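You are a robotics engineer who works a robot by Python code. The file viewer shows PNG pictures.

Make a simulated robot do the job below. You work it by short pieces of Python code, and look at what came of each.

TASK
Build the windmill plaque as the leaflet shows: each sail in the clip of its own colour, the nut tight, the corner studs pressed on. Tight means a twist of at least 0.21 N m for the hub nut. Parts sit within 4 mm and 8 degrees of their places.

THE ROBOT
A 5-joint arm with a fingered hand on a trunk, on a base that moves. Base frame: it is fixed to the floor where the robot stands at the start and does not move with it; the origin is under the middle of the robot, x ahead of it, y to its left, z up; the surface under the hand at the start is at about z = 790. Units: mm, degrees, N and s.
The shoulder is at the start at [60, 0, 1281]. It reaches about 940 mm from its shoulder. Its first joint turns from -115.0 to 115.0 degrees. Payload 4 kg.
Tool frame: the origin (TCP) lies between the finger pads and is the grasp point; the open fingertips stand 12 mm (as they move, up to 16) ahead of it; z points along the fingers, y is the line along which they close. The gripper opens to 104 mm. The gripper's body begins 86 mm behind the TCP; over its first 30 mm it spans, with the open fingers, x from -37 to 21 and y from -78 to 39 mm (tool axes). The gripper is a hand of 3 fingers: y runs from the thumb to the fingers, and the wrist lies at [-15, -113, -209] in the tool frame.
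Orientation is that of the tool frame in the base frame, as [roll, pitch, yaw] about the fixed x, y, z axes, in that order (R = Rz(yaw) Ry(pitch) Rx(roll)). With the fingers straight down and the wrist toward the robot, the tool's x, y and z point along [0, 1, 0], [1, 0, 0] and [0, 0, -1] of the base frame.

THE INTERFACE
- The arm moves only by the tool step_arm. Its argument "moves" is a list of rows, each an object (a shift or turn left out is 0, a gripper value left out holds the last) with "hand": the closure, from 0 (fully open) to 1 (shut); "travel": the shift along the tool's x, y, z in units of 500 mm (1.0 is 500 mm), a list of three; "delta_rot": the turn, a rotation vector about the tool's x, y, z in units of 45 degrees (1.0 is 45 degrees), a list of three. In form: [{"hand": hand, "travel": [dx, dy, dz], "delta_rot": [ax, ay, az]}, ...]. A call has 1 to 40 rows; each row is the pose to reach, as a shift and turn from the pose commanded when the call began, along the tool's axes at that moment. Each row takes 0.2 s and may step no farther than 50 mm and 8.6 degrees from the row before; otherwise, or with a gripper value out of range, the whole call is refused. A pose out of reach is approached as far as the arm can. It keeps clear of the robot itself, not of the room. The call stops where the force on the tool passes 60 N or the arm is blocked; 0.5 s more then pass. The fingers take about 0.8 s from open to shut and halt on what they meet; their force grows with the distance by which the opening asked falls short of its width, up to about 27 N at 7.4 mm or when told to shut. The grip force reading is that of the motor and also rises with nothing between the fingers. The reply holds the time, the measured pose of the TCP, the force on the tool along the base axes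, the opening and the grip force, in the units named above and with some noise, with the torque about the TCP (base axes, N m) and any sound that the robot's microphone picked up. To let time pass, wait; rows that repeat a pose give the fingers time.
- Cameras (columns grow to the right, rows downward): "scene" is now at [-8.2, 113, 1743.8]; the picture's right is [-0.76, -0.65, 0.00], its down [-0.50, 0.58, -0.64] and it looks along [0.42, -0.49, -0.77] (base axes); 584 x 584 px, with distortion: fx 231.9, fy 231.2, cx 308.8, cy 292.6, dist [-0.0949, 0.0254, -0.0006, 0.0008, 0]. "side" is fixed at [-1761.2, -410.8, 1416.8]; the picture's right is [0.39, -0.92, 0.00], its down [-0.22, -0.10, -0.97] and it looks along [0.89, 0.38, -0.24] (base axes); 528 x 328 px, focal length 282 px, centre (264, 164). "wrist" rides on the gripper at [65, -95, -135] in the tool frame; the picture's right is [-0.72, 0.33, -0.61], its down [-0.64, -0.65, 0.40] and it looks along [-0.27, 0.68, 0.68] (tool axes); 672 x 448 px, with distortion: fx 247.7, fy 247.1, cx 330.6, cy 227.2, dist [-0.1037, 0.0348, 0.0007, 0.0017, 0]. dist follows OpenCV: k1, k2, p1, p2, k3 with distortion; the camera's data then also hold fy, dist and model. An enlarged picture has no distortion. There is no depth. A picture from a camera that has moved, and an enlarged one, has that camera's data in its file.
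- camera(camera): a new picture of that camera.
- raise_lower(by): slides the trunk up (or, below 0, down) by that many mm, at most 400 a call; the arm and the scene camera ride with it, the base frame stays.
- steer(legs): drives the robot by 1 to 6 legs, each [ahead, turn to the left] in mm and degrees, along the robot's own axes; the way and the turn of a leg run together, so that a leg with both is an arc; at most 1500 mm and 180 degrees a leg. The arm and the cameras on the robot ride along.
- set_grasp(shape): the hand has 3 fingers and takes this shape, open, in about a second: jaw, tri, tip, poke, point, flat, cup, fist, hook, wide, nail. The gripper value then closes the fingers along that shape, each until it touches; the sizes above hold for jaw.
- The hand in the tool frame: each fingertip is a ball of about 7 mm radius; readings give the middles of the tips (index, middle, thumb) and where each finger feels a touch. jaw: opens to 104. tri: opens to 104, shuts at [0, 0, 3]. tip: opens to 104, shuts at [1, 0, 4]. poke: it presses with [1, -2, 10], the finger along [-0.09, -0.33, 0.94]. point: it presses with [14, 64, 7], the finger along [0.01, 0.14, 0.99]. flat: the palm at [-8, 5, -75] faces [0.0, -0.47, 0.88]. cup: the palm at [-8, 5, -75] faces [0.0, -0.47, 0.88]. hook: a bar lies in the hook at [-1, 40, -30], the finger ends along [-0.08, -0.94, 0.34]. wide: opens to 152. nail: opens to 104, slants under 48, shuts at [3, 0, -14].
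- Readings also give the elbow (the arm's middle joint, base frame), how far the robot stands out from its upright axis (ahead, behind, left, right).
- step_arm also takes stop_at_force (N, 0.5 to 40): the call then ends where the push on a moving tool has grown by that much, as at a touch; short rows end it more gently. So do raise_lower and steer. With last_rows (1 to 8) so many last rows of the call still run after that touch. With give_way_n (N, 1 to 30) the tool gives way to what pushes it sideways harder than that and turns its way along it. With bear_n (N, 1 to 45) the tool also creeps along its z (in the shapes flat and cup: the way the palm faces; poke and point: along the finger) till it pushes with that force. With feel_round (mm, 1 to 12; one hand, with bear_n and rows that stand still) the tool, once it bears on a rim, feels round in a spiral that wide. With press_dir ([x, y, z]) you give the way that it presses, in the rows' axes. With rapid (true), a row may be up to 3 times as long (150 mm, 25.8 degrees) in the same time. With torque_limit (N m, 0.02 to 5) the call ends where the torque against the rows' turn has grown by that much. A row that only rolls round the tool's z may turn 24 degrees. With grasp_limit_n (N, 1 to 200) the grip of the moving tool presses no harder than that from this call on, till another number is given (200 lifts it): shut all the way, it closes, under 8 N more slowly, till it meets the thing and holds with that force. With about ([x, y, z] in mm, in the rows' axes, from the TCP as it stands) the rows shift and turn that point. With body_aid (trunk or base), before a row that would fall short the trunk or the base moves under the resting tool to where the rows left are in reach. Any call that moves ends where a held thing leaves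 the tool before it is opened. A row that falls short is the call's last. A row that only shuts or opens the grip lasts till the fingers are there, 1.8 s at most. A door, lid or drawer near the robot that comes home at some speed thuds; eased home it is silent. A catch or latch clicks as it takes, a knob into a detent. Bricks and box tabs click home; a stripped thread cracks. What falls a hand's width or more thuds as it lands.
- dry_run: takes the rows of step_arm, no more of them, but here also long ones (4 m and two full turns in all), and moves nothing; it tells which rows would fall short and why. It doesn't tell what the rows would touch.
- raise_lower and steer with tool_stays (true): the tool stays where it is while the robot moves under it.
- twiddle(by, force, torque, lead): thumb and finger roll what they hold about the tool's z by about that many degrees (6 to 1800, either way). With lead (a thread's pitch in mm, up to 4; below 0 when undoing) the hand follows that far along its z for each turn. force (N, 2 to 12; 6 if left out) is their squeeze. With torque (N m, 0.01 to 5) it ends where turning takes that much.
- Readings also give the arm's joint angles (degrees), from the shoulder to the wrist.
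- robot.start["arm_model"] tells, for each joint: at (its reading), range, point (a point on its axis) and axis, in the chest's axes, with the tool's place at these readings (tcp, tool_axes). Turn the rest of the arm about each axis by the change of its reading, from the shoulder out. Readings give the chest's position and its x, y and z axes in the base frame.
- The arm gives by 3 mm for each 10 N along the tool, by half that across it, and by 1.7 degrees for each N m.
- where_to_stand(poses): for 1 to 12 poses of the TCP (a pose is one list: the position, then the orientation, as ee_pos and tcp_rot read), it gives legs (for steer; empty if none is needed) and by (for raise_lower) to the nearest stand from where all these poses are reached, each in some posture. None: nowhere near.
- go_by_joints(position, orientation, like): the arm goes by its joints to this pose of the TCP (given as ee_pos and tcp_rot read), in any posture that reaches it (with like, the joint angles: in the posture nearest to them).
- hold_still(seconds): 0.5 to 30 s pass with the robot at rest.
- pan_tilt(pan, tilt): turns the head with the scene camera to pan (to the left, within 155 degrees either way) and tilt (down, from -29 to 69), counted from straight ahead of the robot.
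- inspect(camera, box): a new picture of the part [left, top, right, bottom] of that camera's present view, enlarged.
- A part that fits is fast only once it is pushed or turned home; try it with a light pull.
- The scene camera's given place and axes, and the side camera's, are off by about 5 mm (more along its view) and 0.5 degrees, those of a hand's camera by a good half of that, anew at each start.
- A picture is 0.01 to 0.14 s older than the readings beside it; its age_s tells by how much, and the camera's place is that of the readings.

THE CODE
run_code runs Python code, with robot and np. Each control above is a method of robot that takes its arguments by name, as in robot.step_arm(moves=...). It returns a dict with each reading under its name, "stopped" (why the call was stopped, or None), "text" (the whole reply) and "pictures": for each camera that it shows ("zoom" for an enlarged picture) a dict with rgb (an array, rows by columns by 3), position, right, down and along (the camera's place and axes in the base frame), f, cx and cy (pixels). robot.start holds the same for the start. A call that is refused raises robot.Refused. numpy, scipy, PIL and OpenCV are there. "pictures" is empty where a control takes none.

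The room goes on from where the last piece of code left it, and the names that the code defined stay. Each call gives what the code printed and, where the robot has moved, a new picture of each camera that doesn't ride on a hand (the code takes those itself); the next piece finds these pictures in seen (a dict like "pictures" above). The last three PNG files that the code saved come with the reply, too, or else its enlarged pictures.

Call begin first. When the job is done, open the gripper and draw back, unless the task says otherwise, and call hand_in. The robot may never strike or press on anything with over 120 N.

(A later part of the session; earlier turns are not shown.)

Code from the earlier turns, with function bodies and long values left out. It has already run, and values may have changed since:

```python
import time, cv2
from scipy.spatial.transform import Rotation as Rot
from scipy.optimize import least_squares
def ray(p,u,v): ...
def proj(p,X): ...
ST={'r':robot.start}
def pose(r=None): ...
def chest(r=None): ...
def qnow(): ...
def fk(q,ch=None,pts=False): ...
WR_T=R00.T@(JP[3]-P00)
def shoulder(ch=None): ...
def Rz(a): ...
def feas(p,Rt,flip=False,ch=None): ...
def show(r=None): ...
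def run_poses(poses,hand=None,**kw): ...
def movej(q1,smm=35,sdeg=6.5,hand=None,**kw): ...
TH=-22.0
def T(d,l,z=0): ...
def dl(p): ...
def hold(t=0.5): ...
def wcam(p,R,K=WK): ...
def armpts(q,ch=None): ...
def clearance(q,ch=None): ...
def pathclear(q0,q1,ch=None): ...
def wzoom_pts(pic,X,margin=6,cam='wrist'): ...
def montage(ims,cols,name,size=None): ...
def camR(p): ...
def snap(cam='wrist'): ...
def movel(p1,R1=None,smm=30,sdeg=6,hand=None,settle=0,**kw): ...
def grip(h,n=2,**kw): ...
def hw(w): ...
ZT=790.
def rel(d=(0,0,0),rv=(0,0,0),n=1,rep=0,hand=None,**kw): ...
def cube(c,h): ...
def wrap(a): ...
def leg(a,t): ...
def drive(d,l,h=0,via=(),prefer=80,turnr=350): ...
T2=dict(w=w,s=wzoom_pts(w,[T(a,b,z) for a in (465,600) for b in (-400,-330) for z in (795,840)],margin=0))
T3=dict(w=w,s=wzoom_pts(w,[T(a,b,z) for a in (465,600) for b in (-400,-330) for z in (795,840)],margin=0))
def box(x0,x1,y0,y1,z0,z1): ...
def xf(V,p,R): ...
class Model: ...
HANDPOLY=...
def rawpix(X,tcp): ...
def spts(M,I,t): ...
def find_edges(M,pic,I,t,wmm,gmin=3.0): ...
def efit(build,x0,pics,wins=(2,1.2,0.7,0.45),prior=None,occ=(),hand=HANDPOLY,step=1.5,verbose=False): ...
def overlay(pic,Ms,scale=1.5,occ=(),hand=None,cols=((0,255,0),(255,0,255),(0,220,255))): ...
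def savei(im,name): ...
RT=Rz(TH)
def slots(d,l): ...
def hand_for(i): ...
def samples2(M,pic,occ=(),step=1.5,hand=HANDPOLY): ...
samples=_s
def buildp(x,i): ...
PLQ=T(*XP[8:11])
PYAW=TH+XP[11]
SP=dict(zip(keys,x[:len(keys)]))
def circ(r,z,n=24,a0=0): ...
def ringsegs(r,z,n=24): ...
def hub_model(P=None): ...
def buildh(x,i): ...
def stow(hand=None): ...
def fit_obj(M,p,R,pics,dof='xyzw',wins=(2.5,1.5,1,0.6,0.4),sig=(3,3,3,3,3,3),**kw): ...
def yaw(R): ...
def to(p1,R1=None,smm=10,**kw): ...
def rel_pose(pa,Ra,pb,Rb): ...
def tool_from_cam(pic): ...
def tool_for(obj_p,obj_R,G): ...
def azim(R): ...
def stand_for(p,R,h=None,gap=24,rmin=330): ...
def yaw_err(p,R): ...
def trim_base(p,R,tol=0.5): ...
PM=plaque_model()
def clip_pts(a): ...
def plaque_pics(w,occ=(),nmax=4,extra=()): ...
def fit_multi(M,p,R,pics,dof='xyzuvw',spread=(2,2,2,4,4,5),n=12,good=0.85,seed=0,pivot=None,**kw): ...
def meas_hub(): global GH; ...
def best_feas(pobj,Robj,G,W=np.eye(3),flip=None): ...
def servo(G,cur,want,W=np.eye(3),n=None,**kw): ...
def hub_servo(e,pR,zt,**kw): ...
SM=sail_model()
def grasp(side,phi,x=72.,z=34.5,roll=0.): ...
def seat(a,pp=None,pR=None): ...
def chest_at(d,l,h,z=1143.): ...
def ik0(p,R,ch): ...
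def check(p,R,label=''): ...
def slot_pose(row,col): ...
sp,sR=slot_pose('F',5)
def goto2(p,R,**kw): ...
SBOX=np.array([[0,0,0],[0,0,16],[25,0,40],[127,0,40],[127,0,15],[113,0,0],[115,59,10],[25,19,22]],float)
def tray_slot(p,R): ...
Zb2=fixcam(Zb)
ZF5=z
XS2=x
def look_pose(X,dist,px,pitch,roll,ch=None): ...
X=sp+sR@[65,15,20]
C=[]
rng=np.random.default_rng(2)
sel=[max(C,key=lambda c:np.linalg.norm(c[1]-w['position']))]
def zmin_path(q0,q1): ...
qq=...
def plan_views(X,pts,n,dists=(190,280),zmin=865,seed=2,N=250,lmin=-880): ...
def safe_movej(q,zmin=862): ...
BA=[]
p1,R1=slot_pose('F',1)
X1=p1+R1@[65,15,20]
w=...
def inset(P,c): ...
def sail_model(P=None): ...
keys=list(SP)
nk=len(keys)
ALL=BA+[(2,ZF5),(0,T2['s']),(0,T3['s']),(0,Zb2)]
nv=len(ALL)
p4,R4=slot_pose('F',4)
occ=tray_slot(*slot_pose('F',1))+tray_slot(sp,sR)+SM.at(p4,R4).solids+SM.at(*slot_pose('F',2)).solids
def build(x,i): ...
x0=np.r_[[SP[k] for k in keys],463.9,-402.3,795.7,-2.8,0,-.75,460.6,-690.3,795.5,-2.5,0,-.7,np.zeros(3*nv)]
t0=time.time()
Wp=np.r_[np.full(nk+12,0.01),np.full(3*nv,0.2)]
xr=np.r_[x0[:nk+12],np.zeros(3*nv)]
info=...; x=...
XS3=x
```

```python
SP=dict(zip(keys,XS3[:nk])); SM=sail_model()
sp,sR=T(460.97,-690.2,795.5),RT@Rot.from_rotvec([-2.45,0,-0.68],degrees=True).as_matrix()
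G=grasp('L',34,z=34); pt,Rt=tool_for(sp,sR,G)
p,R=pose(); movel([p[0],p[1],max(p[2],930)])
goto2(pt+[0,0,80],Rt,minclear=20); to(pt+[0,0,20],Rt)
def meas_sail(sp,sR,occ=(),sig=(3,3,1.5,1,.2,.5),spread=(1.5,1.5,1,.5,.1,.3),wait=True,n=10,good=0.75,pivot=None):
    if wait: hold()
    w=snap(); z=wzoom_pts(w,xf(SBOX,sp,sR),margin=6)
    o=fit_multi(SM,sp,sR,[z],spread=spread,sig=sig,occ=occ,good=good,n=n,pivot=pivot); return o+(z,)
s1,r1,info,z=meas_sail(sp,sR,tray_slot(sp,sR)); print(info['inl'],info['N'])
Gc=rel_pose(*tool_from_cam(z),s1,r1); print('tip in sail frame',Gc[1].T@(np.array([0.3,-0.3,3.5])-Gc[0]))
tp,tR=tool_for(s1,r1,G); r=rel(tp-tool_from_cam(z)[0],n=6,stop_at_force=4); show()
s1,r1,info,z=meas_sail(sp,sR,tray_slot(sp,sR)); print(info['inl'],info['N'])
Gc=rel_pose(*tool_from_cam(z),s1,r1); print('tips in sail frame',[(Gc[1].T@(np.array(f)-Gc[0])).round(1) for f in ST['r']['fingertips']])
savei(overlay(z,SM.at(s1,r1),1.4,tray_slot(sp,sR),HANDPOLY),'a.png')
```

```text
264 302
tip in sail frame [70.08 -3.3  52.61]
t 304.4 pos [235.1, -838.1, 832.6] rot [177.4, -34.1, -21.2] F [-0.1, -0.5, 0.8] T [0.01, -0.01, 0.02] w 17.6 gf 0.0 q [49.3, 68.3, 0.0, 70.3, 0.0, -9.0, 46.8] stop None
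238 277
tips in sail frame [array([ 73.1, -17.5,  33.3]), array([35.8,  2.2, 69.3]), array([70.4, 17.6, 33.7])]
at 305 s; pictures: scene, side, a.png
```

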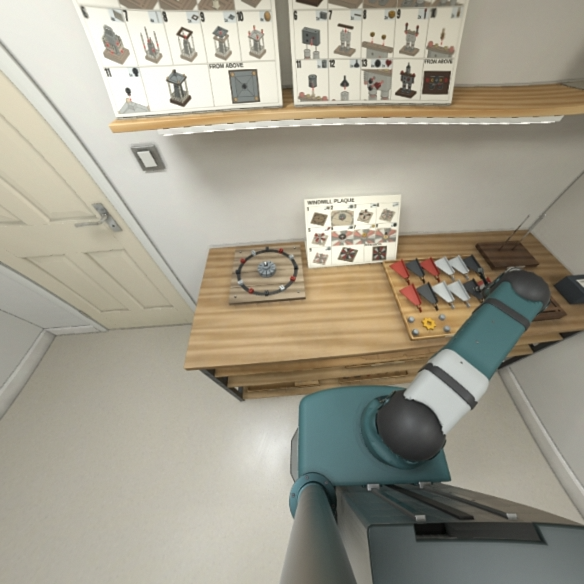

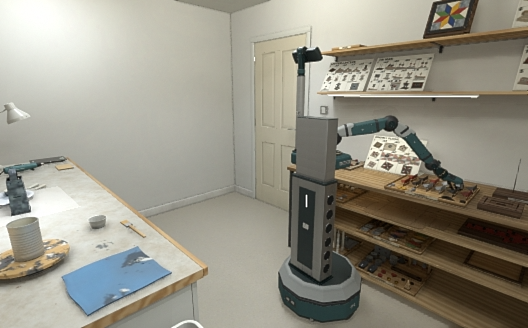

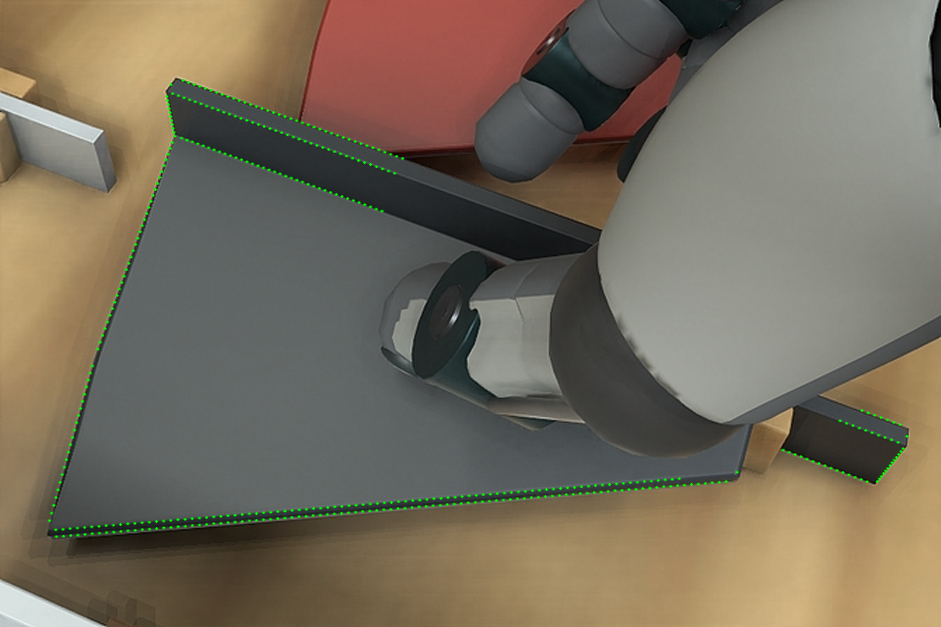

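```python
r=grip(hw(8),n=2); print(r['width'],r['gripper_force'],r['fingertips'],r.get('touch'))
r=grip(1.0,n=4,grasp_limit_n=10); print(r['width'],r['gripper_force'],r['fingertips'],r.get('touch'),r['contact_force'])
s1,r1,info,z=meas_sail(sp,sR,tray_slot(sp,sR),sig=(3,3,2,3,1,1)); r=ST['r']; print(info['inl'],info['N'],dl(s1),Rot.from_matrix(sR.T@r1).as_rotvec(degrees=True))
print(r['width'],r['gripper_force'],r['fingertips'],r.get('touch'),r['mean force'])
Gc=rel_pose(*tool_from_cam(z),s1,r1); print('tips in sail frame',[(Gc[1].T@(np.array(f)-Gc[0])).round(1) for f in ST['r']['fingertips']])
savei(overlay(z,SM.at(s1,r1),1.4,tray_slot(sp,sR),HANDPOLY),'a.png')
```

```text
8.2 3.6 [[1.5, 6.4, 3.5], [-9.5, -3.3, -51.8], [1.3, -7.6, 2.0]] [[0.9, 1.4, 3.7], None, [-1.1, -3.9, 4.2]]
6.6 9.9 [[1.8, 6.1, 2.6], [-8.9, -1.9, -58.0], [1.3, -7.3, 1.3]] [[2.1, 2.3, 2.0], None, [-0.7, -3.4, 5.3]] [-0.1, 0.9, 1.8]
267 276 [ 460.62 -689.32  795.98] [ 0.39  0.49 -0.33]
6.6 10.4 [[1.8, 6.1, 2.6], [-8.9, -1.9, -58.0], [1.3, -7.3, 1.3]] [[1.6, 2.4, 3.7], None, [-0.7, -4.0, 5.1]] [-0.33, 1.76, 1.84]
tips in sail frame [array([72.8, -5.7, 36.3]), array([29.4,  2. , 80. ]), array([71.6,  7.6, 37.1])]
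at 308 s; pictures: scene, side, a.png
```

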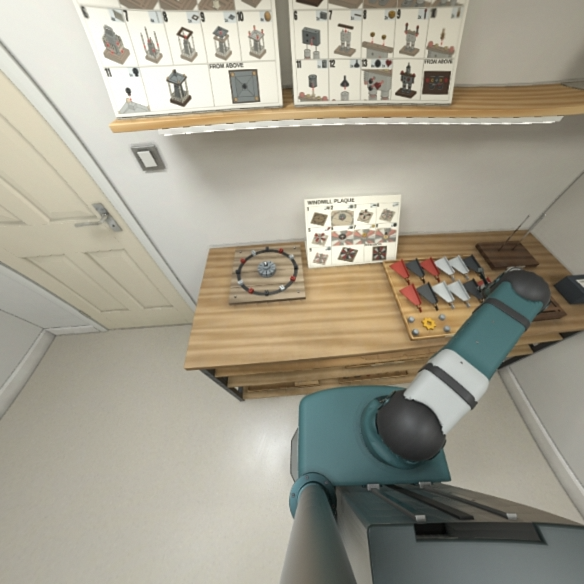

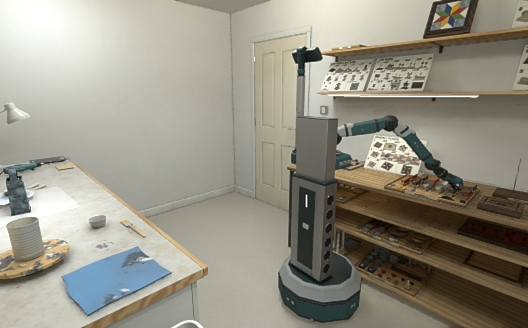

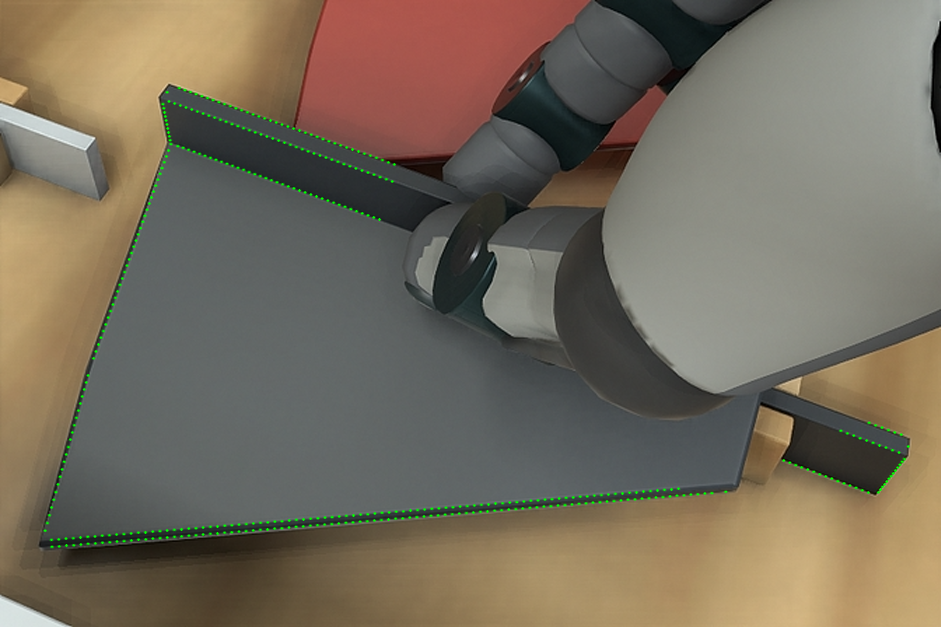

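```python
def tipinfo(z,s1,r1):
    r=ST['r']; Gc=rel_pose(*tool_from_cam(z),s1,r1)
    f=[(Gc[1].T@(np.array(f)-Gc[0])).round(1).tolist() for f in r['fingertips']]
    t=[None if f is None else (Gc[1].T@(np.array(f)-Gc[0])).round(1).tolist() for f in (r.get('touch') or [])]
    print('  tips',f[0],f[2],'touch',t,'TCP',(Gc[1].T@-Gc[0]).round(1),'w',r['width'],'gf',r['gripper_force'],'F',r.get('mean force')); return Gc
grip(hw(18),n=2)
s1,r1,info,z=meas_sail(sp,sR,tray_slot(sp,sR)); tipinfo(z,s1,r1)
rel((0,0,-3.2),n=2,stop_at_force=4)
s1,r1,info,z=meas_sail(sp,sR,tray_slot(sp,sR)); tipinfo(z,s1,r1)
r=grip(1.0,n=4,grasp_limit_n=10)
s1,r1,info,z=meas_sail(sp,sR,tray_slot(sp,sR),sig=(3,3,2,3,1,1)); tipinfo(z,s1,r1); print(info['inl'],info['N'],dl(s1),Rot.from_matrix(sR.T@r1).as_rotvec(degrees=True))
savei(overlay(z,SM.at(s1,r1),1.4,tray_slot(sp,sR),HANDPOLY),'a.png')
```

```text
tips [72.7, -16.2, 33.1] [72.0, 16.8, 34.6] touch [] TCP [70.  -0.1 36.9] w 16.4 gf 0.0 F [0.3, 0.14, 0.22]
  tips [72.5, -16.5, 30.9] [72.3, 16.2, 32.9] touch [None, None, [72.0, 18.6, 24.0]] TCP [69.8 -0.5 34.8] w 17.4 gf 0.0 F [-0.53, 0.31, 3.7]
  tips [73.8, -6.0, 33.9] [74.6, 8.5, 36.2] touch [[73.5, -1.0, 32.3], None, [74.9, 6.7, 29.4]] TCP [70.3  0.  36.9] w 0.0 gf 9.8 F [-0.79, 0.68, 5.89]
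264 273 [ 461.47 -689.78  795.26] [-0.23  0.61 -0.39]
at 313 s; pictures: scene, side, a.png
```

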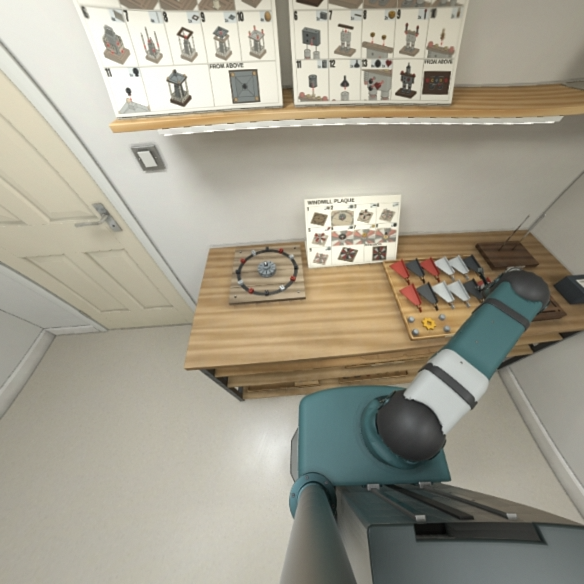

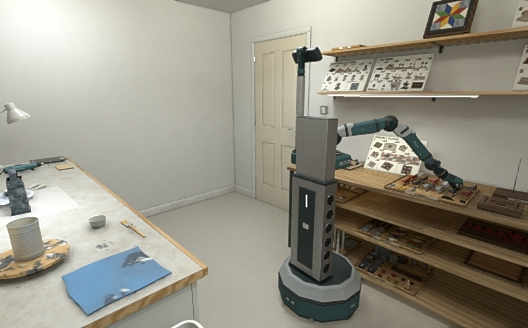

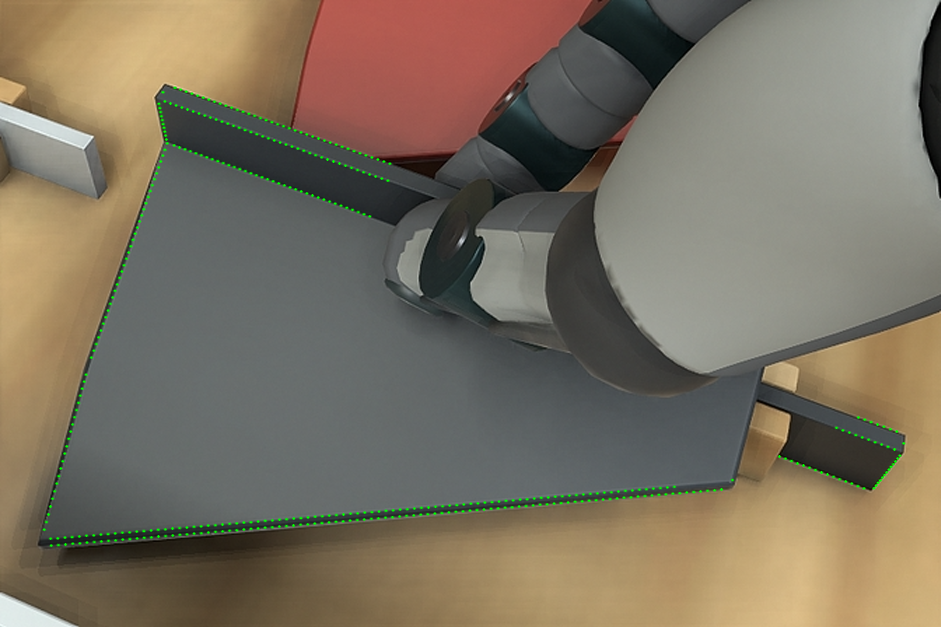

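```python
GS=rel_pose(*tool_from_cam(z),s1,r1)
def meas_held(occ=(),wait=True,quiet=False,n=25):
    global GS
    if wait: hold()
    w=snap(); p,R=tool_from_cam(w); sp,sR=p+R@GS[0],R@GS[1]
    z=wzoom_pts(w,xf(SBOX,sp,sR),margin=10)
    s1,r1,info=fit_multi(SM,sp,sR,[z],spread=(1,1,1,3,3,3),sig=(5,5,5,10,10,10),occ=occ,good=0.85,n=n,pivot=p,wins=(3,2,1.2,0.7,0.4))
    G=rel_pose(p,R,s1,r1); d=Rot.from_matrix(GS[1].T@G[1]).as_rotvec(degrees=True)
    if not quiet: print('held: fit',info['inl'],info['N'],'turn since last (sail axes)',d,'yaw/pitch/roll',Rot.from_matrix(RT.T@r1).as_euler('ZYX',degrees=True)); tipinfo(z,s1,r1)
    if info['inl']>0.6*info['N']: GS=G
    return s1,r1,info,z,w
rel((0,0,6),n=3); s1,r1,info,z,w=meas_held(tray_slot(sp,sR))
rel((0,0,16),n=4); s1,r1,info,z,w=meas_held()
hold(5); s1,r1,info,z,w=meas_held()
savei(overlay(z,SM.at(s1,r1),1.4,(),HANDPOLY),'a.png')
```

```text
held: fit 272 283 turn since last (sail axes) [ 0.05 -1.47 -0.02] yaw/pitch/roll [-0.95 -0.78 -2.64]
  tips [74.4, -5.9, 34.2] [74.3, 7.1, 36.7] touch [[74.5, -2.2, 34.8], None, [73.4, 3.9, 32.6]] TCP [71.  -0.6 38. ] w 0.0 gf 4.5 F [0.14, -1.66, -1.1]
held: fit 272 281 turn since last (sail axes) [-0.6  -1.97  0.83] yaw/pitch/roll [-0.02 -2.67 -3.25]
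  tips [74.3, -6.6, 35.2] [74.1, 7.3, 36.9] touch [[75.7, -0.9, 35.4], None, [74.7, 1.6, 36.1]] TCP [71.3 -1.2 38.7] w 0.0 gf 4.8 F [-0.38, 0.01, -0.11]
held: fit 274 285 turn since last (sail axes) [ 0.81  0.23 -0.91] yaw/pitch/roll [-0.95 -2.49 -2.4 ]
  tips [74.1, -6.5, 34.9] [74.0, 8.0, 36.4] touch [[73.9, -1.2, 34.4], None, [73.3, 1.5, 35.3]] TCP [71.1 -1.1 38.3] w 0.0 gf 4.2 F [0.1, 0.32, -0.51]
at 322 s; pictures: scene, side, a.png
```

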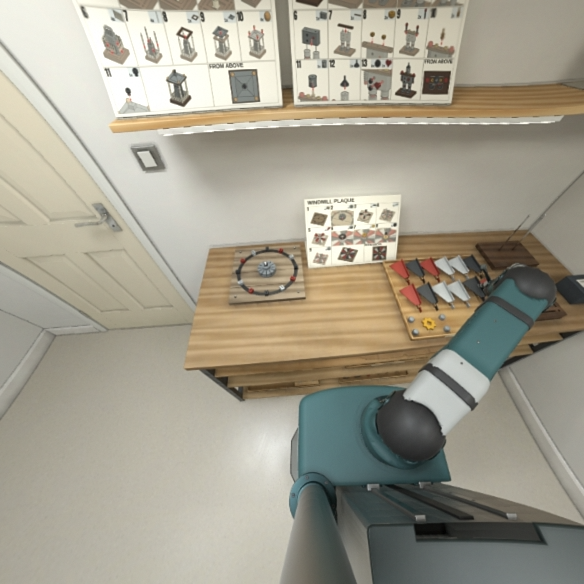

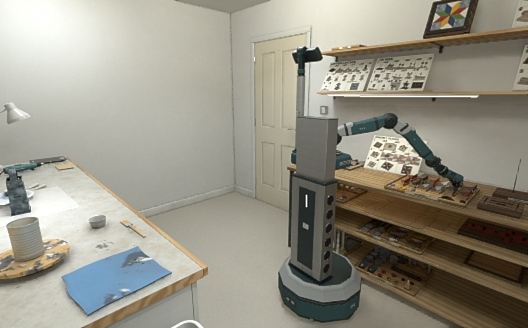

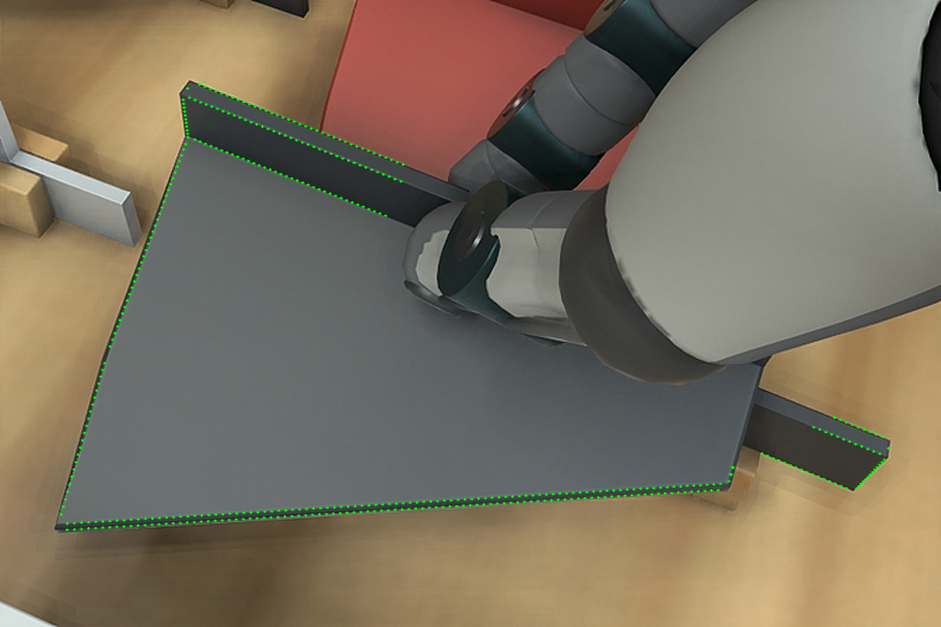

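```python
def pinch_T():
    f=np.array(ST['r']['fingertips']); return (f[0]+f[2])/2
def level_tool(G=None): G=G or GS; R=G[1].T; return Rz(azim(pose()[1])-azim(R))@R
def carry(dl_,z):
    "move the held sail, level, so that its spar's lower edge is at height z under the TCP"
    R=level_tool(); h=-(R@GS[0])[2]; return goto2(T(dl_[0],dl_[1],z+h),R,minclear=15,smm=30,sdeg=5)
rel((0,0,50),n=3)
carry((500,-100),880); s1,r1,info,z,w=meas_held()
R=level_tool(); p=pose()[0]; to([p[0],p[1],ZT+6-(R@GS[0])[2]],R); s1,r1,info,z,w=meas_held(); print('ends z',xf(np.array([[0,0,0],[112,0,0],[114,58,8.4]]),s1,r1)[:,2])
r=rel((0,0,-10),n=14,stop_at_force=1.5); print(r['stopped']); s1,r1,info,z,w=meas_held(); print('ends z',xf(np.array([[0,0,0],[112,0,0],[114,58,8.4]]),s1,r1)[:,2]); show()
savei(overlay(z,SM.at(s1,r1),1.2,(),HANDPOLY),'a.png')
```

```text
held: fit 278 287 turn since last (sail axes) [ 4.13 -0.95 -0.33] yaw/pitch/roll [47.54 -0.88  4.02]
  tips [74.1, -6.5, 35.8] [75.1, 7.3, 36.6] touch [[74.9, -1.3, 36.6], None, [75.2, 1.5, 35.4]] TCP [71.1 -1.  38.8] w 0.0 gf 5.1 F [-0.15, 0.35, -0.47]
held: fit 270 288 turn since last (sail axes) [ 0.48  0.3  -0.28] yaw/pitch/roll [49.49  0.19  1.09]
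  tips [73.9, -6.2, 36.2] [74.8, 7.6, 36.9] touch [[75.2, -0.2, 37.7], None, [74.7, 1.9, 36.5]] TCP [70.9 -0.7 39.2] w 0.0 gf 4.8 F [0.03, -0.06, -0.27]
ends z [795.66 795.3  804.8 ]
stopped in row 13: the force on the tool changed by as much as was asked; the commanded pose now lies on the row's line, as far along as the tool got
held: fit 273 288 turn since last (sail axes) [ 0.16  0.24 -0.46] yaw/pitch/roll [49.09  0.32  1.16]
  tips [75.0, -5.7, 36.0] [74.7, 8.4, 37.6] touch [[74.3, -0.9, 37.1], None, [74.7, 1.9, 36.8]] TCP [70.8 -0.2 38.9] w 0.0 gf 4.6 F [0.03, -0.6, 0.93]
ends z [790.24 789.61 799.18]
t 335.1 pos [428.0, -282.9, 828.0] rot [176.3, -30.8, 30.2] F [1.1, 0.5, 1.3] T [-0.01, 0.04, -0.05] w 0.0 gf 4.6 q [1.1, 46.5, 0.0, 140.1, 0.0, -55.9, 42.4] stop None
at 335 s; pictures: scene, side, a.png
```

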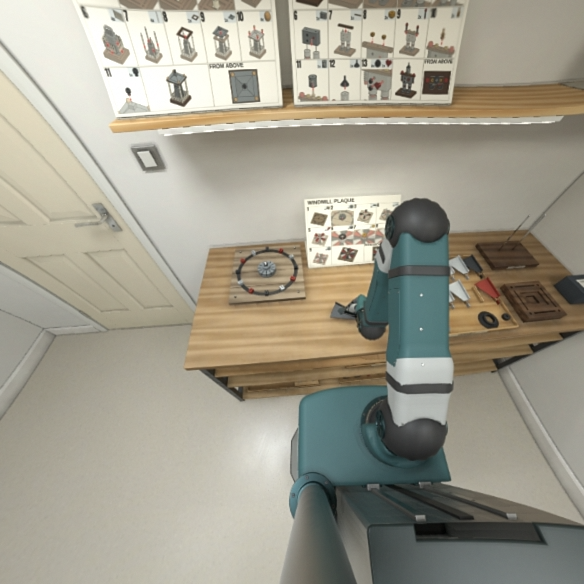

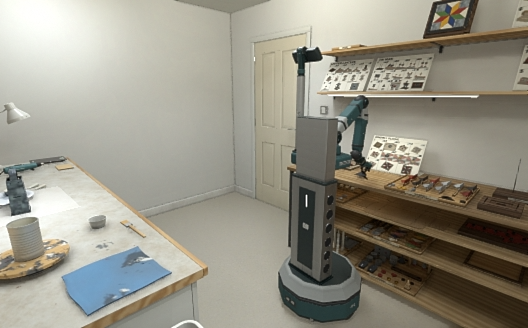

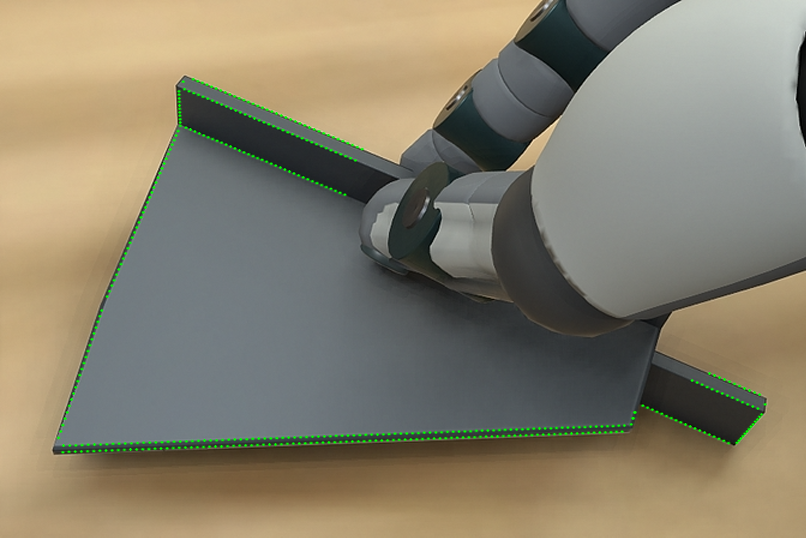

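```python
def phi_of(G):
    zt=G[1].T@np.array([0,0,1.]); return np.degrees(np.arctan2(zt[0],-zt[2]))
def pivot(dphi,dz=0.,step=2.0,**kw):
    "turn the tool about the pinch by dphi (change of lean toward the tip) with the pinch at rest"
    p0,R0=pose(); c=pinch_T(); C=p0+R0@c; ys=GS[1][:,1]; n=max(1,int(np.ceil(abs(dphi)/step))); P=[]; R=R0
    for k in range(1,n+1):
        Rk=R0@Rot.from_rotvec(ys*(-dphi*k/n),degrees=True).as_matrix(); Ck=C+[0,0,dz*k/n]
        for _ in range(3): Rk=feas(Ck-Rk@c,Rk)
        P.append((Ck-Rk@c,Rk))
    return run_poses(P,**kw)
def predict_pivot():
    "guess the in-hand pose after a pivot: the sail still level"
    global GS
    p,R=pose(); c=pinch_T(); sR=R@GS[1]; pit=np.degrees(np.arcsin(sR[2,0]))
    D=Rot.from_rotvec(GS[1][:,1]*pit,degrees=True).as_matrix(); GS=(c+D@(GS[0]-c),D@GS[1])
def ends(s1,r1): print('  ends z',xf(np.array([[0,0,0],[112,0,0],[114,58,8.4]]),s1,r1)[:,2],'phi',round(phi_of(GS),1))
pivot(-12,dz=-1.0); show(); predict_pivot(); s1,r1,info,z,w=meas_held(); ends(s1,r1)
savei(overlay(z,SM.at(s1,r1),1.2,(),HANDPOLY),'a.png')
```

```text
t 336.6 pos [428.6, -282.1, 828.5] rot [177.1, -19.0, 40.4] F [-0.6, -0.3, 4.3] T [0.04, 0.03, 0.0] w 0.0 gf 5.2 q [0.5, 42.1, 0.0, 137.7, 0.0, -43.3, 28.2] stop None
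held: fit 266 330 turn since last (sail axes) [-0.67 -2.71 -5.5 ] yaw/pitch/roll [53.67 -2.56  0.79]
  tips [76.5, -5.6, 35.6] [75.8, 7.8, 35.9] touch [[75.6, -1.6, 34.9], None, [74.6, 2.1, 34.6]] TCP [72.1 -0.7 38.6] w 0.0 gf 10.1 F [-0.97, -0.11, 2.78]
  ends z [786.15 791.14 800.42] phi 16.6
at 337 s; pictures: scene, side, a.png
```

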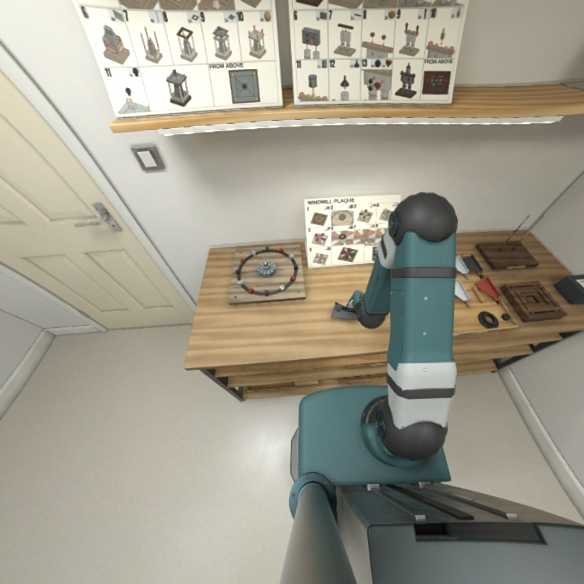

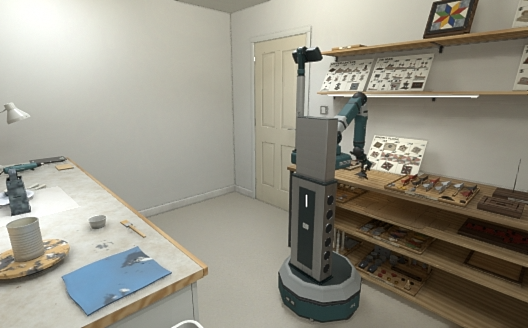

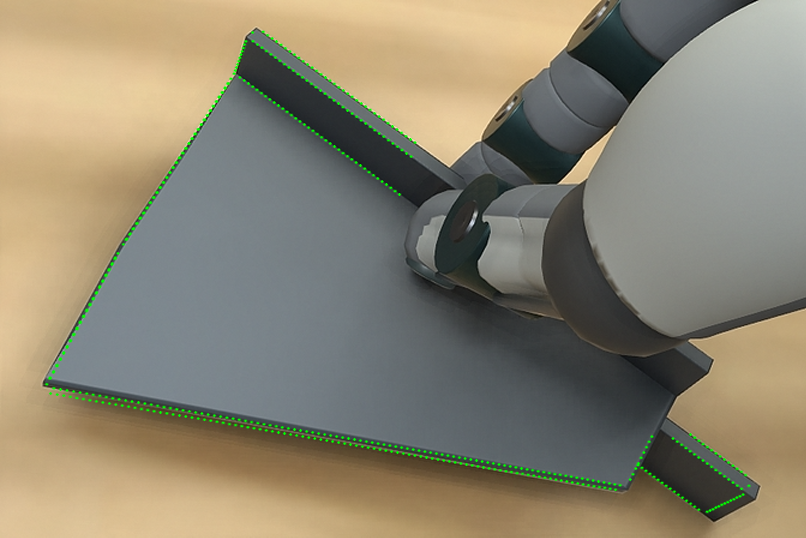

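```python
def dtmaps(pic):
    if 'dt' in pic: return pic['dt']
    sm=cv2.GaussianBlur(np.sqrt(pic['rgb'].astype(np.float32)*255),(0,0),1.0)
    gx=cv2.Sobel(sm,cv2.CV_32F,1,0)/8; gy=cv2.Sobel(sm,cv2.CV_32F,0,1)/8; m=gx*gx+gy*gy; j=m.argmax(2)[...,None]
    gx=np.take_along_axis(gx,j,2)[...,0]; gy=np.take_along_axis(gy,j,2)[...,0]
    E=cv2.Canny((gx*16).astype(np.int16),(gy*16).astype(np.int16),2.0*16,4*16,L2gradient=True)>0
    th=np.degrees(np.arctan2(gy,gx))%180
    pic['dt']=np.stack([cv2.distanceTransform((~(E&(np.abs((th-b*10+90)%180-90)<13))).astype(np.uint8),cv2.DIST_L2,3) for b in range(18)]); return pic['dt']
def cem(M,p,R,pic,pivot,sd,occ=(),hand=None,seed=0,N=1500,its=9,axes=np.eye(3)):
    hand=HANDPOLY if hand is None else hand
    W=M.at(p,R); I,t=samples(W,pic,occ,2.5,hand); X=spts(W,I,t)-pivot; D=W.segs[I,1]-W.segs[I,0]; D/=np.linalg.norm(D,axis=1)[:,None]
    dt=dtmaps(pic); H,Wd=dt.shape[1:]; C=camR(pic); mmpp=np.linalg.norm(pivot-pic['position'])/pic['f']*0.9
    rng=np.random.default_rng(seed); sd=np.array(sd,float); mu=np.zeros(6); cov=np.diag(sd**2+1e-9)
    for it in range(its):
        e=rng.multivariate_normal(mu,cov,N); e[0]=mu
        Rs=Rot.from_rotvec(e[:,3:]@axes.T,degrees=True).as_matrix()
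        Y=(np.einsum('nij,kj->nki',Rs,X)+(pivot-pic['position']+e[:,:3]@axes.T)[:,None])@C; Dd=np.einsum('nij,kj->nki',Rs,D)@C
        u=Y[...,:2]/Y[...,2:]; tg=Dd[...,:2]-u*Dd[...,2:]; b=np.round((np.degrees(np.arctan2(tg[...,1],tg[...,0]))+90)%180/10).astype(int)%18
        u=u*pic['f']+[pic['cx'],pic['cy']]
        d=dt[b,np.clip(u[...,1].round().astype(int),0,H-1),np.clip(u[...,0].round().astype(int),0,Wd-1)]*mmpp
        cap=max(0.8,5*0.75**it); c=np.minimum(d,cap).mean(1)/cap+0.002*((e/(sd+1e-6))**2).sum(1)
        el=e[np.argsort(c)[:N//25]]; mu=el.mean(0); cov=np.cov(el.T)*1.3+np.diag((sd*0.01)**2+1e-9)
    dR=Rot.from_rotvec(axes@mu[3:],degrees=True).as_matrix(); return pivot+axes@mu[:3]+dR@(p-pivot),dR@R
def fit_search(M,p,R,pics,pivot,sd,occ=(),sig=(5,5,5,10,10,10),good=0.93,tries=5,dof='xyzuvw',hand=None,axes=np.eye(3)):
    hand=HANDPOLY if hand is None else hand; best=None
    for k in range(tries):
        a,b=cem(M,p,R,pics[0],pivot,np.array(sd)*(1,1,1.6,0.6,2.2)[k%5],occ,hand,seed=k,axes=axes)
        try: o=fit_obj(M,a,b,pics,dof,wins=(1.0,0.6,0.4),sig=sig,occ=occ,hand=hand)
        except Exception as ex: continue
        o[2]['q']=round(o[2]['inl']/o[2]['N'],3)
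        if best is None or o[2]['q']>best[2]['q']: best=o
        if best[2]['q']>=good: break
    return best
print(rawpix([pose()[0]],pose()))
savei(cv2.resize(w['rgb'][150:400,230:580],None,fx=3,fy=3,interpolation=cv2.INTER_CUBIC),'b.png')
t0=time.time(); p,R=tool_from_cam(z)
o=fit_search(SM,p+R@GS[0],R@GS[1],[z],p,(1,1,1,4,4,4)); print(o[2],time.time()-t0,Rot.from_matrix(RT.T@o[1]).as_euler('ZYX',degrees=True)); GS=tipinfo(z,*o[:2]); ends(*o[:2])
savei(overlay(z,SM.at(*o[:2]),1.2,(),HANDPOLY),'a.png')
```

```text
[[323.63 273.51]]
{'n': 298, 'N': 298, 'inl': 293, 'med': 0.026, 'sd': array([0.25, 0.21, 0.53, 0.4 , 0.36, 0.18]), 'q': 0.983} 2.13010311126709 [51.75  0.48  0.88]
  tips [75.7, -5.6, 35.6] [74.5, 7.9, 35.8] touch [[74.7, -1.5, 34.8], None, [73.6, 2.1, 34.4]] TCP [71.  -0.8 38.3] w 0.0 gf 10.1 F [-0.97, -0.11, 2.78]
  ends z [790.22 789.28 798.55] phi 19.6
at 337 s; pictures: b.png, a.png
```

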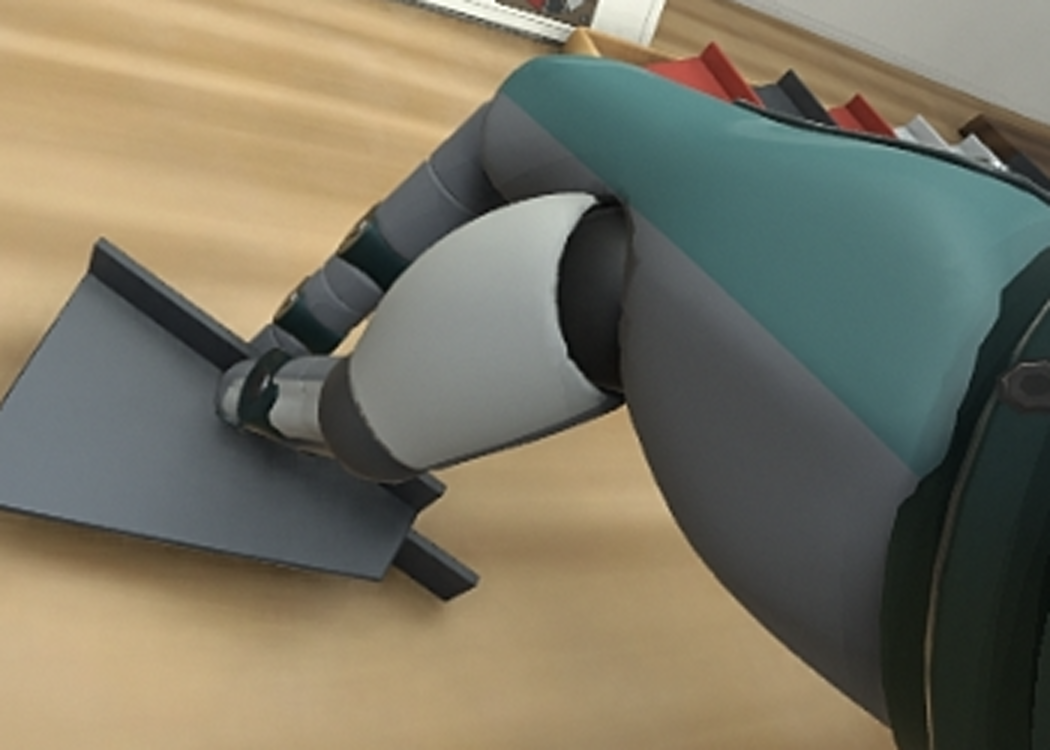

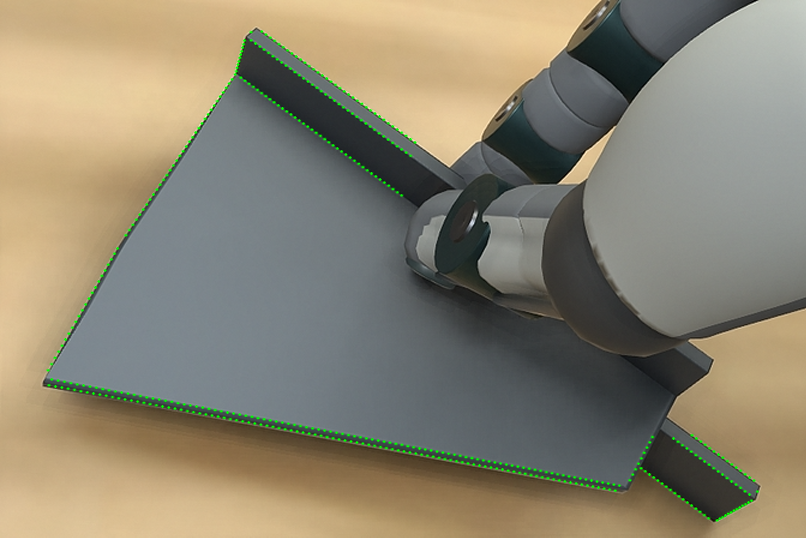

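```python
HPINCH=np.array([(299,283),(302,270),(312,259),(320,245),(340,222),(372,198),(396,170),(420,165),(480,178),(590,218),(672,200),(672,448),(535,448),(480,375),(450,335),(434,289),(400,302),(366,313),(350,313),(338,305),(322,302),(305,294)])
def meas_held(occ=(),wait=True,quiet=False,sd=(1,1,1,3,3,3)):
    global GS
    if wait: hold()
    w=snap(); p,R=tool_from_cam(w); sp,sR=p+R@GS[0],R@GS[1]
    z=wzoom_pts(w,xf(SBOX,sp,sR),margin=9)
    s1,r1,info=fit_search(SM,sp,sR,[z],p,sd,occ,hand=HPINCH,good=0.92)
    G=rel_pose(p,R,s1,r1); d=Rot.from_matrix(GS[1].T@G[1]).as_rotvec(degrees=True)
    if not quiet:
        r=ST['r']; f=(np.array(r['fingertips'])-G[0])@G[1]
        print('held q',info['q'],'dturn',d.round(1),'ypr',Rot.from_matrix(RT.T@r1).as_euler('ZYX',degrees=True).round(1),'phi',round(phi_of(G),1),'tips',f[0].round(1),f[2].round(1),'gf',r['gripper_force'],'F',r.get('mean force'))
    if info['q']>0.75: GS=G
    else: print('POOR FIT')
    return s1,r1,info,z,w
def pivot_stage(dphi,press=1.0):
    "start: sail level on or near the bench. Lift, lean the tool by dphi, and press the sail level again."
    global GS
    p0,R0=pose(); c=pinch_T(); ys=GS[1][:,1]; C=p0+R0@c
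    cs=GS[1].T@(c-GS[0]); lever=(112.3-cs[0]) if dphi<0 else cs[0]
    dip=lever*np.sin(np.radians(abs(dphi))); up=np.array([0,0,dip+4.]); P=[]
    def add(Ck,Rk):
        for _ in range(3): Rk=feas(Ck-Rk@c,Rk)
        P.append((Ck-Rk@c,Rk)); return Rk
    add(C+up/2,R0); add(C+up,R0); n=int(np.ceil(abs(dphi)/3))
    for k in range(1,n+1): R1=add(C+up,R0@Rot.from_rotvec(ys*(-dphi*k/n),degrees=True).as_matrix())
    xs=R1@GS[1][:,0]; xs[2]=0; xs/=np.linalg.norm(xs)
    back=-np.sign(-dphi)*cs[2]*np.sin(np.radians(abs(dphi)))*xs*0.8
    add(C+up-[0,0,3],R1); m=int(np.ceil((dip+1+press)/1.5))
    for k in range(1,m+1): add(C+up-[0,0,3+(dip+1+press)*k/m]+back*k/m,R1)
    r=run_poses(P); predict_pivot(); return r
rel((0,0,3)); s1,r1,info,z,w=meas_held(); ends(s1,r1)
r=rel((0,0,-6),n=8,stop_at_force=1.5); s1,r1,info,z,w=meas_held(); ends(s1,r1)
r=pivot_stage(-10); show(); s1,r1,info,z,w=meas_held(); ends(s1,r1)
savei(overlay(z,SM.at(s1,r1),1.2,(),HPINCH),'a.png')
```

```text
held q 0.968 dturn [-0.9  2.5  4.3] ypr [56.1  3.   0.1] phi 22.1 tips [74.4 -6.6 35.8] [74.2  7.1 36.3] gf 4.5 F [0.07, 0.19, -0.19]
  ends z [794.92 789.14 797.56] phi 22.1
held q 0.963 dturn [ 2.  -2.5  1.5] ypr [57.5  0.4  2.2] phi 19.5 tips [74.4 -6.4 34.9] [75.1  7.2 35.9] gf 4.1 F [0.09, 0.17, 0.35]
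  ends z [790.25 789.49 800.07] phi 19.5
t 343.6 pos [426.6, -284.5, 828.1] rot [177.9, -9.0, 51.2] F [-0.5, 2.3, 3.2] T [0.01, 0.01, -0.04] w 0.0 gf 7.4 q [0.1, 40.0, 0.0, 135.6, 0.0, -35.6, 14.1] stop None
held q 0.967 dturn [-0.9  0.3  0.3] ypr [68.4  0.3  1.1] phi 9.4 tips [75.5 -5.6 35.1] [74.1  6.6 36.5] gf 10.0 F [-0.35, -0.01, 3.71]
  ends z [788.12 787.5  797.  ] phi 9.4
at 344 s; pictures: scene, side, a.png
```

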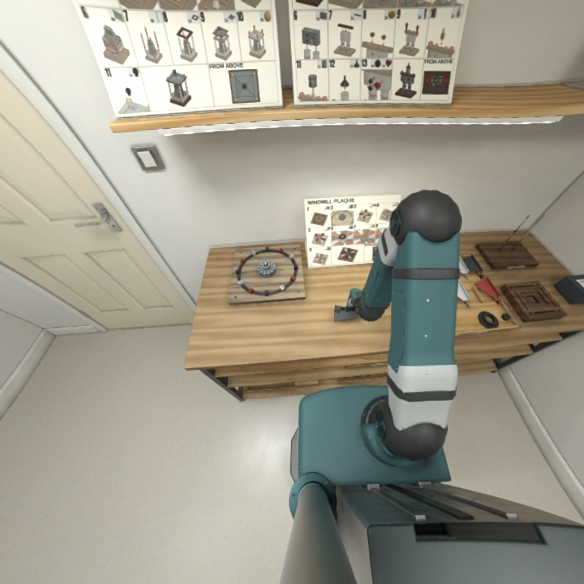

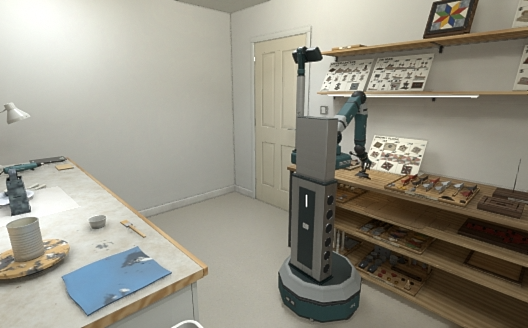

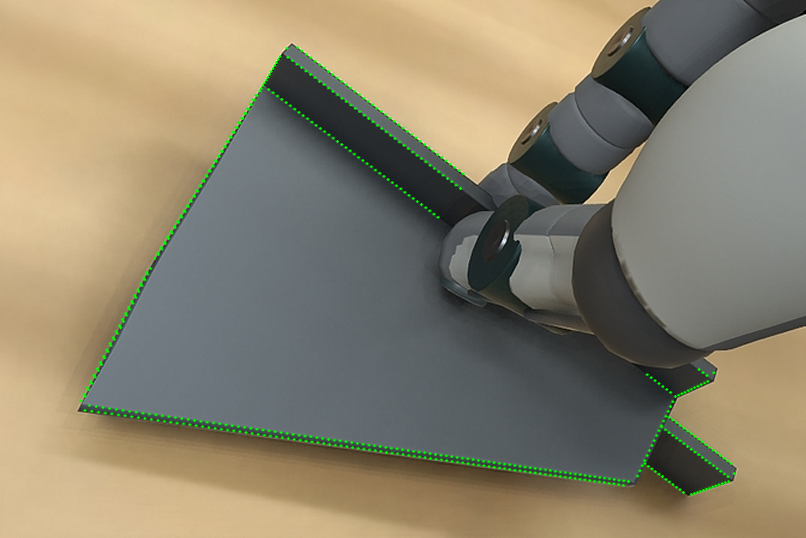

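```python
HM=hub_model(); HUBE=[np.array([-0.19,0.05,0.]),Rz(-0.11)]; PLACED={}
def placed_models(pp,pR): return [SM.at(pp+pR@v[0],pR@v[1]) for v in PLACED.values()]
def meas_plaque(w,occ=(),hand=None,extra=()):
    "plaque and hub poses in this picture's own frame"
    hand=HPINCH if hand is None else hand
    pp,pR=PLQ,Rz(PYAW); occ=list(occ)+[s for m in placed_models(pp,pR) for s in m.solids]
    A=PM+HM.at(*HUBE)
    zh=wzoom_pts(w,cube(PLQ+[0,0,25],np.array([38,38,14])),margin=2)
    pics=[zh]+plaque_pics(w,occ+HM.at(pp,pR).solids,nmax=3)+list(extra)
    pp,pR,ip=fit_multi(A,pp,pR,pics,dof='xyzuvw',spread=(1,1,1,0,0,.05),n=5,good=0.6,sig=(2,2,2,.05,.05,.1),wins=(2,1.2,0.7,0.45),occ=occ,hand=hand)
    hp,hR,ih=fit_obj(HM,pp+pR@HUBE[0],pR@HUBE[1],[zh],dof='xyw',sig=(.5,.5,1,1,1,2),wins=(1.0,0.6,0.4),occ=occ+PM.at(pp,pR).solids[-1:],hand=hand)
    return pp,pR,hp,hR,ip,ih,zh,pics
def meas_ins(a,quiet=False,sd=(1,1,1,2.5,2.5,2.5),pic='a.png'):
    global HUBE
    occ=HM.at(PLQ,Rz(PYAW)).solids[1:]+PM.at(PLQ,Rz(PYAW)).solids+[s for m in placed_models(PLQ,Rz(PYAW)) for s in m.solids]
    p,R=pose(); sp=p+R@GS[0]
    if sp[2]<PLQ[2]+24: occ=occ+HM.at(PLQ,Rz(PYAW)).solids[:1]
    s1,r1,info,z,w=meas_held(occ,quiet=True,sd=sd); S=SM.at(s1,r1)
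    pp,pR,hp,hR,ip,ih,zh,pics=meas_plaque(w,S.solids)
    if ih['inl']>40 and ih['inl']>0.75*ih['N']: HUBE=list(rel_pose(pp,pR,hp,hR))
    else: hp,hR=pp+pR@HUBE[0],pR@HUBE[1]
    Fh=hR@Rz(a); Fp=pR@Rz(a); pt=lambda x,z=0:s1+r1@[x,0,z]
    m=dict(s=(s1,r1),pl=(pp,pR),hub=(hp,hR),stub=Fh.T@(pt(0)-hp),mid=Fh.T@(pt(17)-hp),tab=Fp.T@(pt(SP['tb'])-pp),tab2=Fp.T@(pt(98)-pp),ypr=Rot.from_matrix(Fp.T@r1).as_euler('ZYX',degrees=True),q=info['q'],z=z,w=w,zh=zh,a=a)
    r=ST['r']; f=(np.array(r['fingertips'])-GS[0])@GS[1]
    if not quiet: print('stub',m['stub'],'rim y %.2f'%m['mid'][1],'tab',m['tab'],'ypr',m['ypr'].round(1),'| q',info['q'],'pl %d/%d hub %d/%d'%(ip['inl'],ip['N'],ih['inl'],ih['N']),'hub',HUBE[0][:2],round(yaw(HUBE[1]),2),'| tipz',f[0][2].round(1),f[2][2].round(1),'F',r.get('mean force'))
    if pic:
        Ms=[S,PM.at(pp,pR)+HM.at(hp,hR)]; oc=[s for q in placed_models(pp,pR) for s in q.solids]
        montage([overlay(z,Ms,1,oc,HPINCH),overlay(zh,Ms,1,oc,HPINCH)],2,pic)
    return m
def goto_plaque(a,zb=55):
    pt,Rt=tool_for(*seat(a),GS); st=stand_for(pt,Rt); print('stand',np.round(st),'az',round(azim(Rt)-TH))
    return pt,Rt,st
rel((0,0,60),n=6); s1,r1,info,z,w=meas_held()
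pt,Rt,st=goto_plaque(90)
def stow_sail():
    s=shoulder(); az=yaw(chest()[1]); R=level_tool(); R=Rz(az-azim(R))@R
    p=pose()[0]
    if p[2]<915: movel([p[0],p[1],925])
    wr=s+Rz(az)@[370,0,0]; t=wr-R@WR_T; t[2]=950
    return goto2(t,R,minclear=15,smm=30,sdeg=5)
stow_sail(); drive(*st[:3]); s1,r1,info,z,w=meas_held()
pt,Rt,st=goto_plaque(90); trim_base(pt,Rt,tol=0.8)
```

```text
held q 0.943 dturn [1.3 2.4 3.8] ypr [72.3  2.6  2.5] phi 11.6 tips [74.5 -6.1 34.8] [75.2  7.2 36.1] gf 4.8 F [0.48, 0.19, -0.22]
stand [  7. 106.  13. 570.] az 13
base [  6.4 108.6  14.1] [48.4, 95.4, -8.0] [46.6, 98.3, 1142.5] t 360.2
held q 0.931 dturn [ 0.3  0.  -0.1] ypr [89.8 -0.   0.5] phi 11.7 tips [73.4 -5.6 36.2] [74.9  7.6 36.4] gf 4.6 F [0.06, -0.05, -0.16]
stand [  6. 105.  13. 570.] az 13
yaw err 0.23
at 361 s; pictures: scene, side, 555_zoom.png, 565_zoom.png
```

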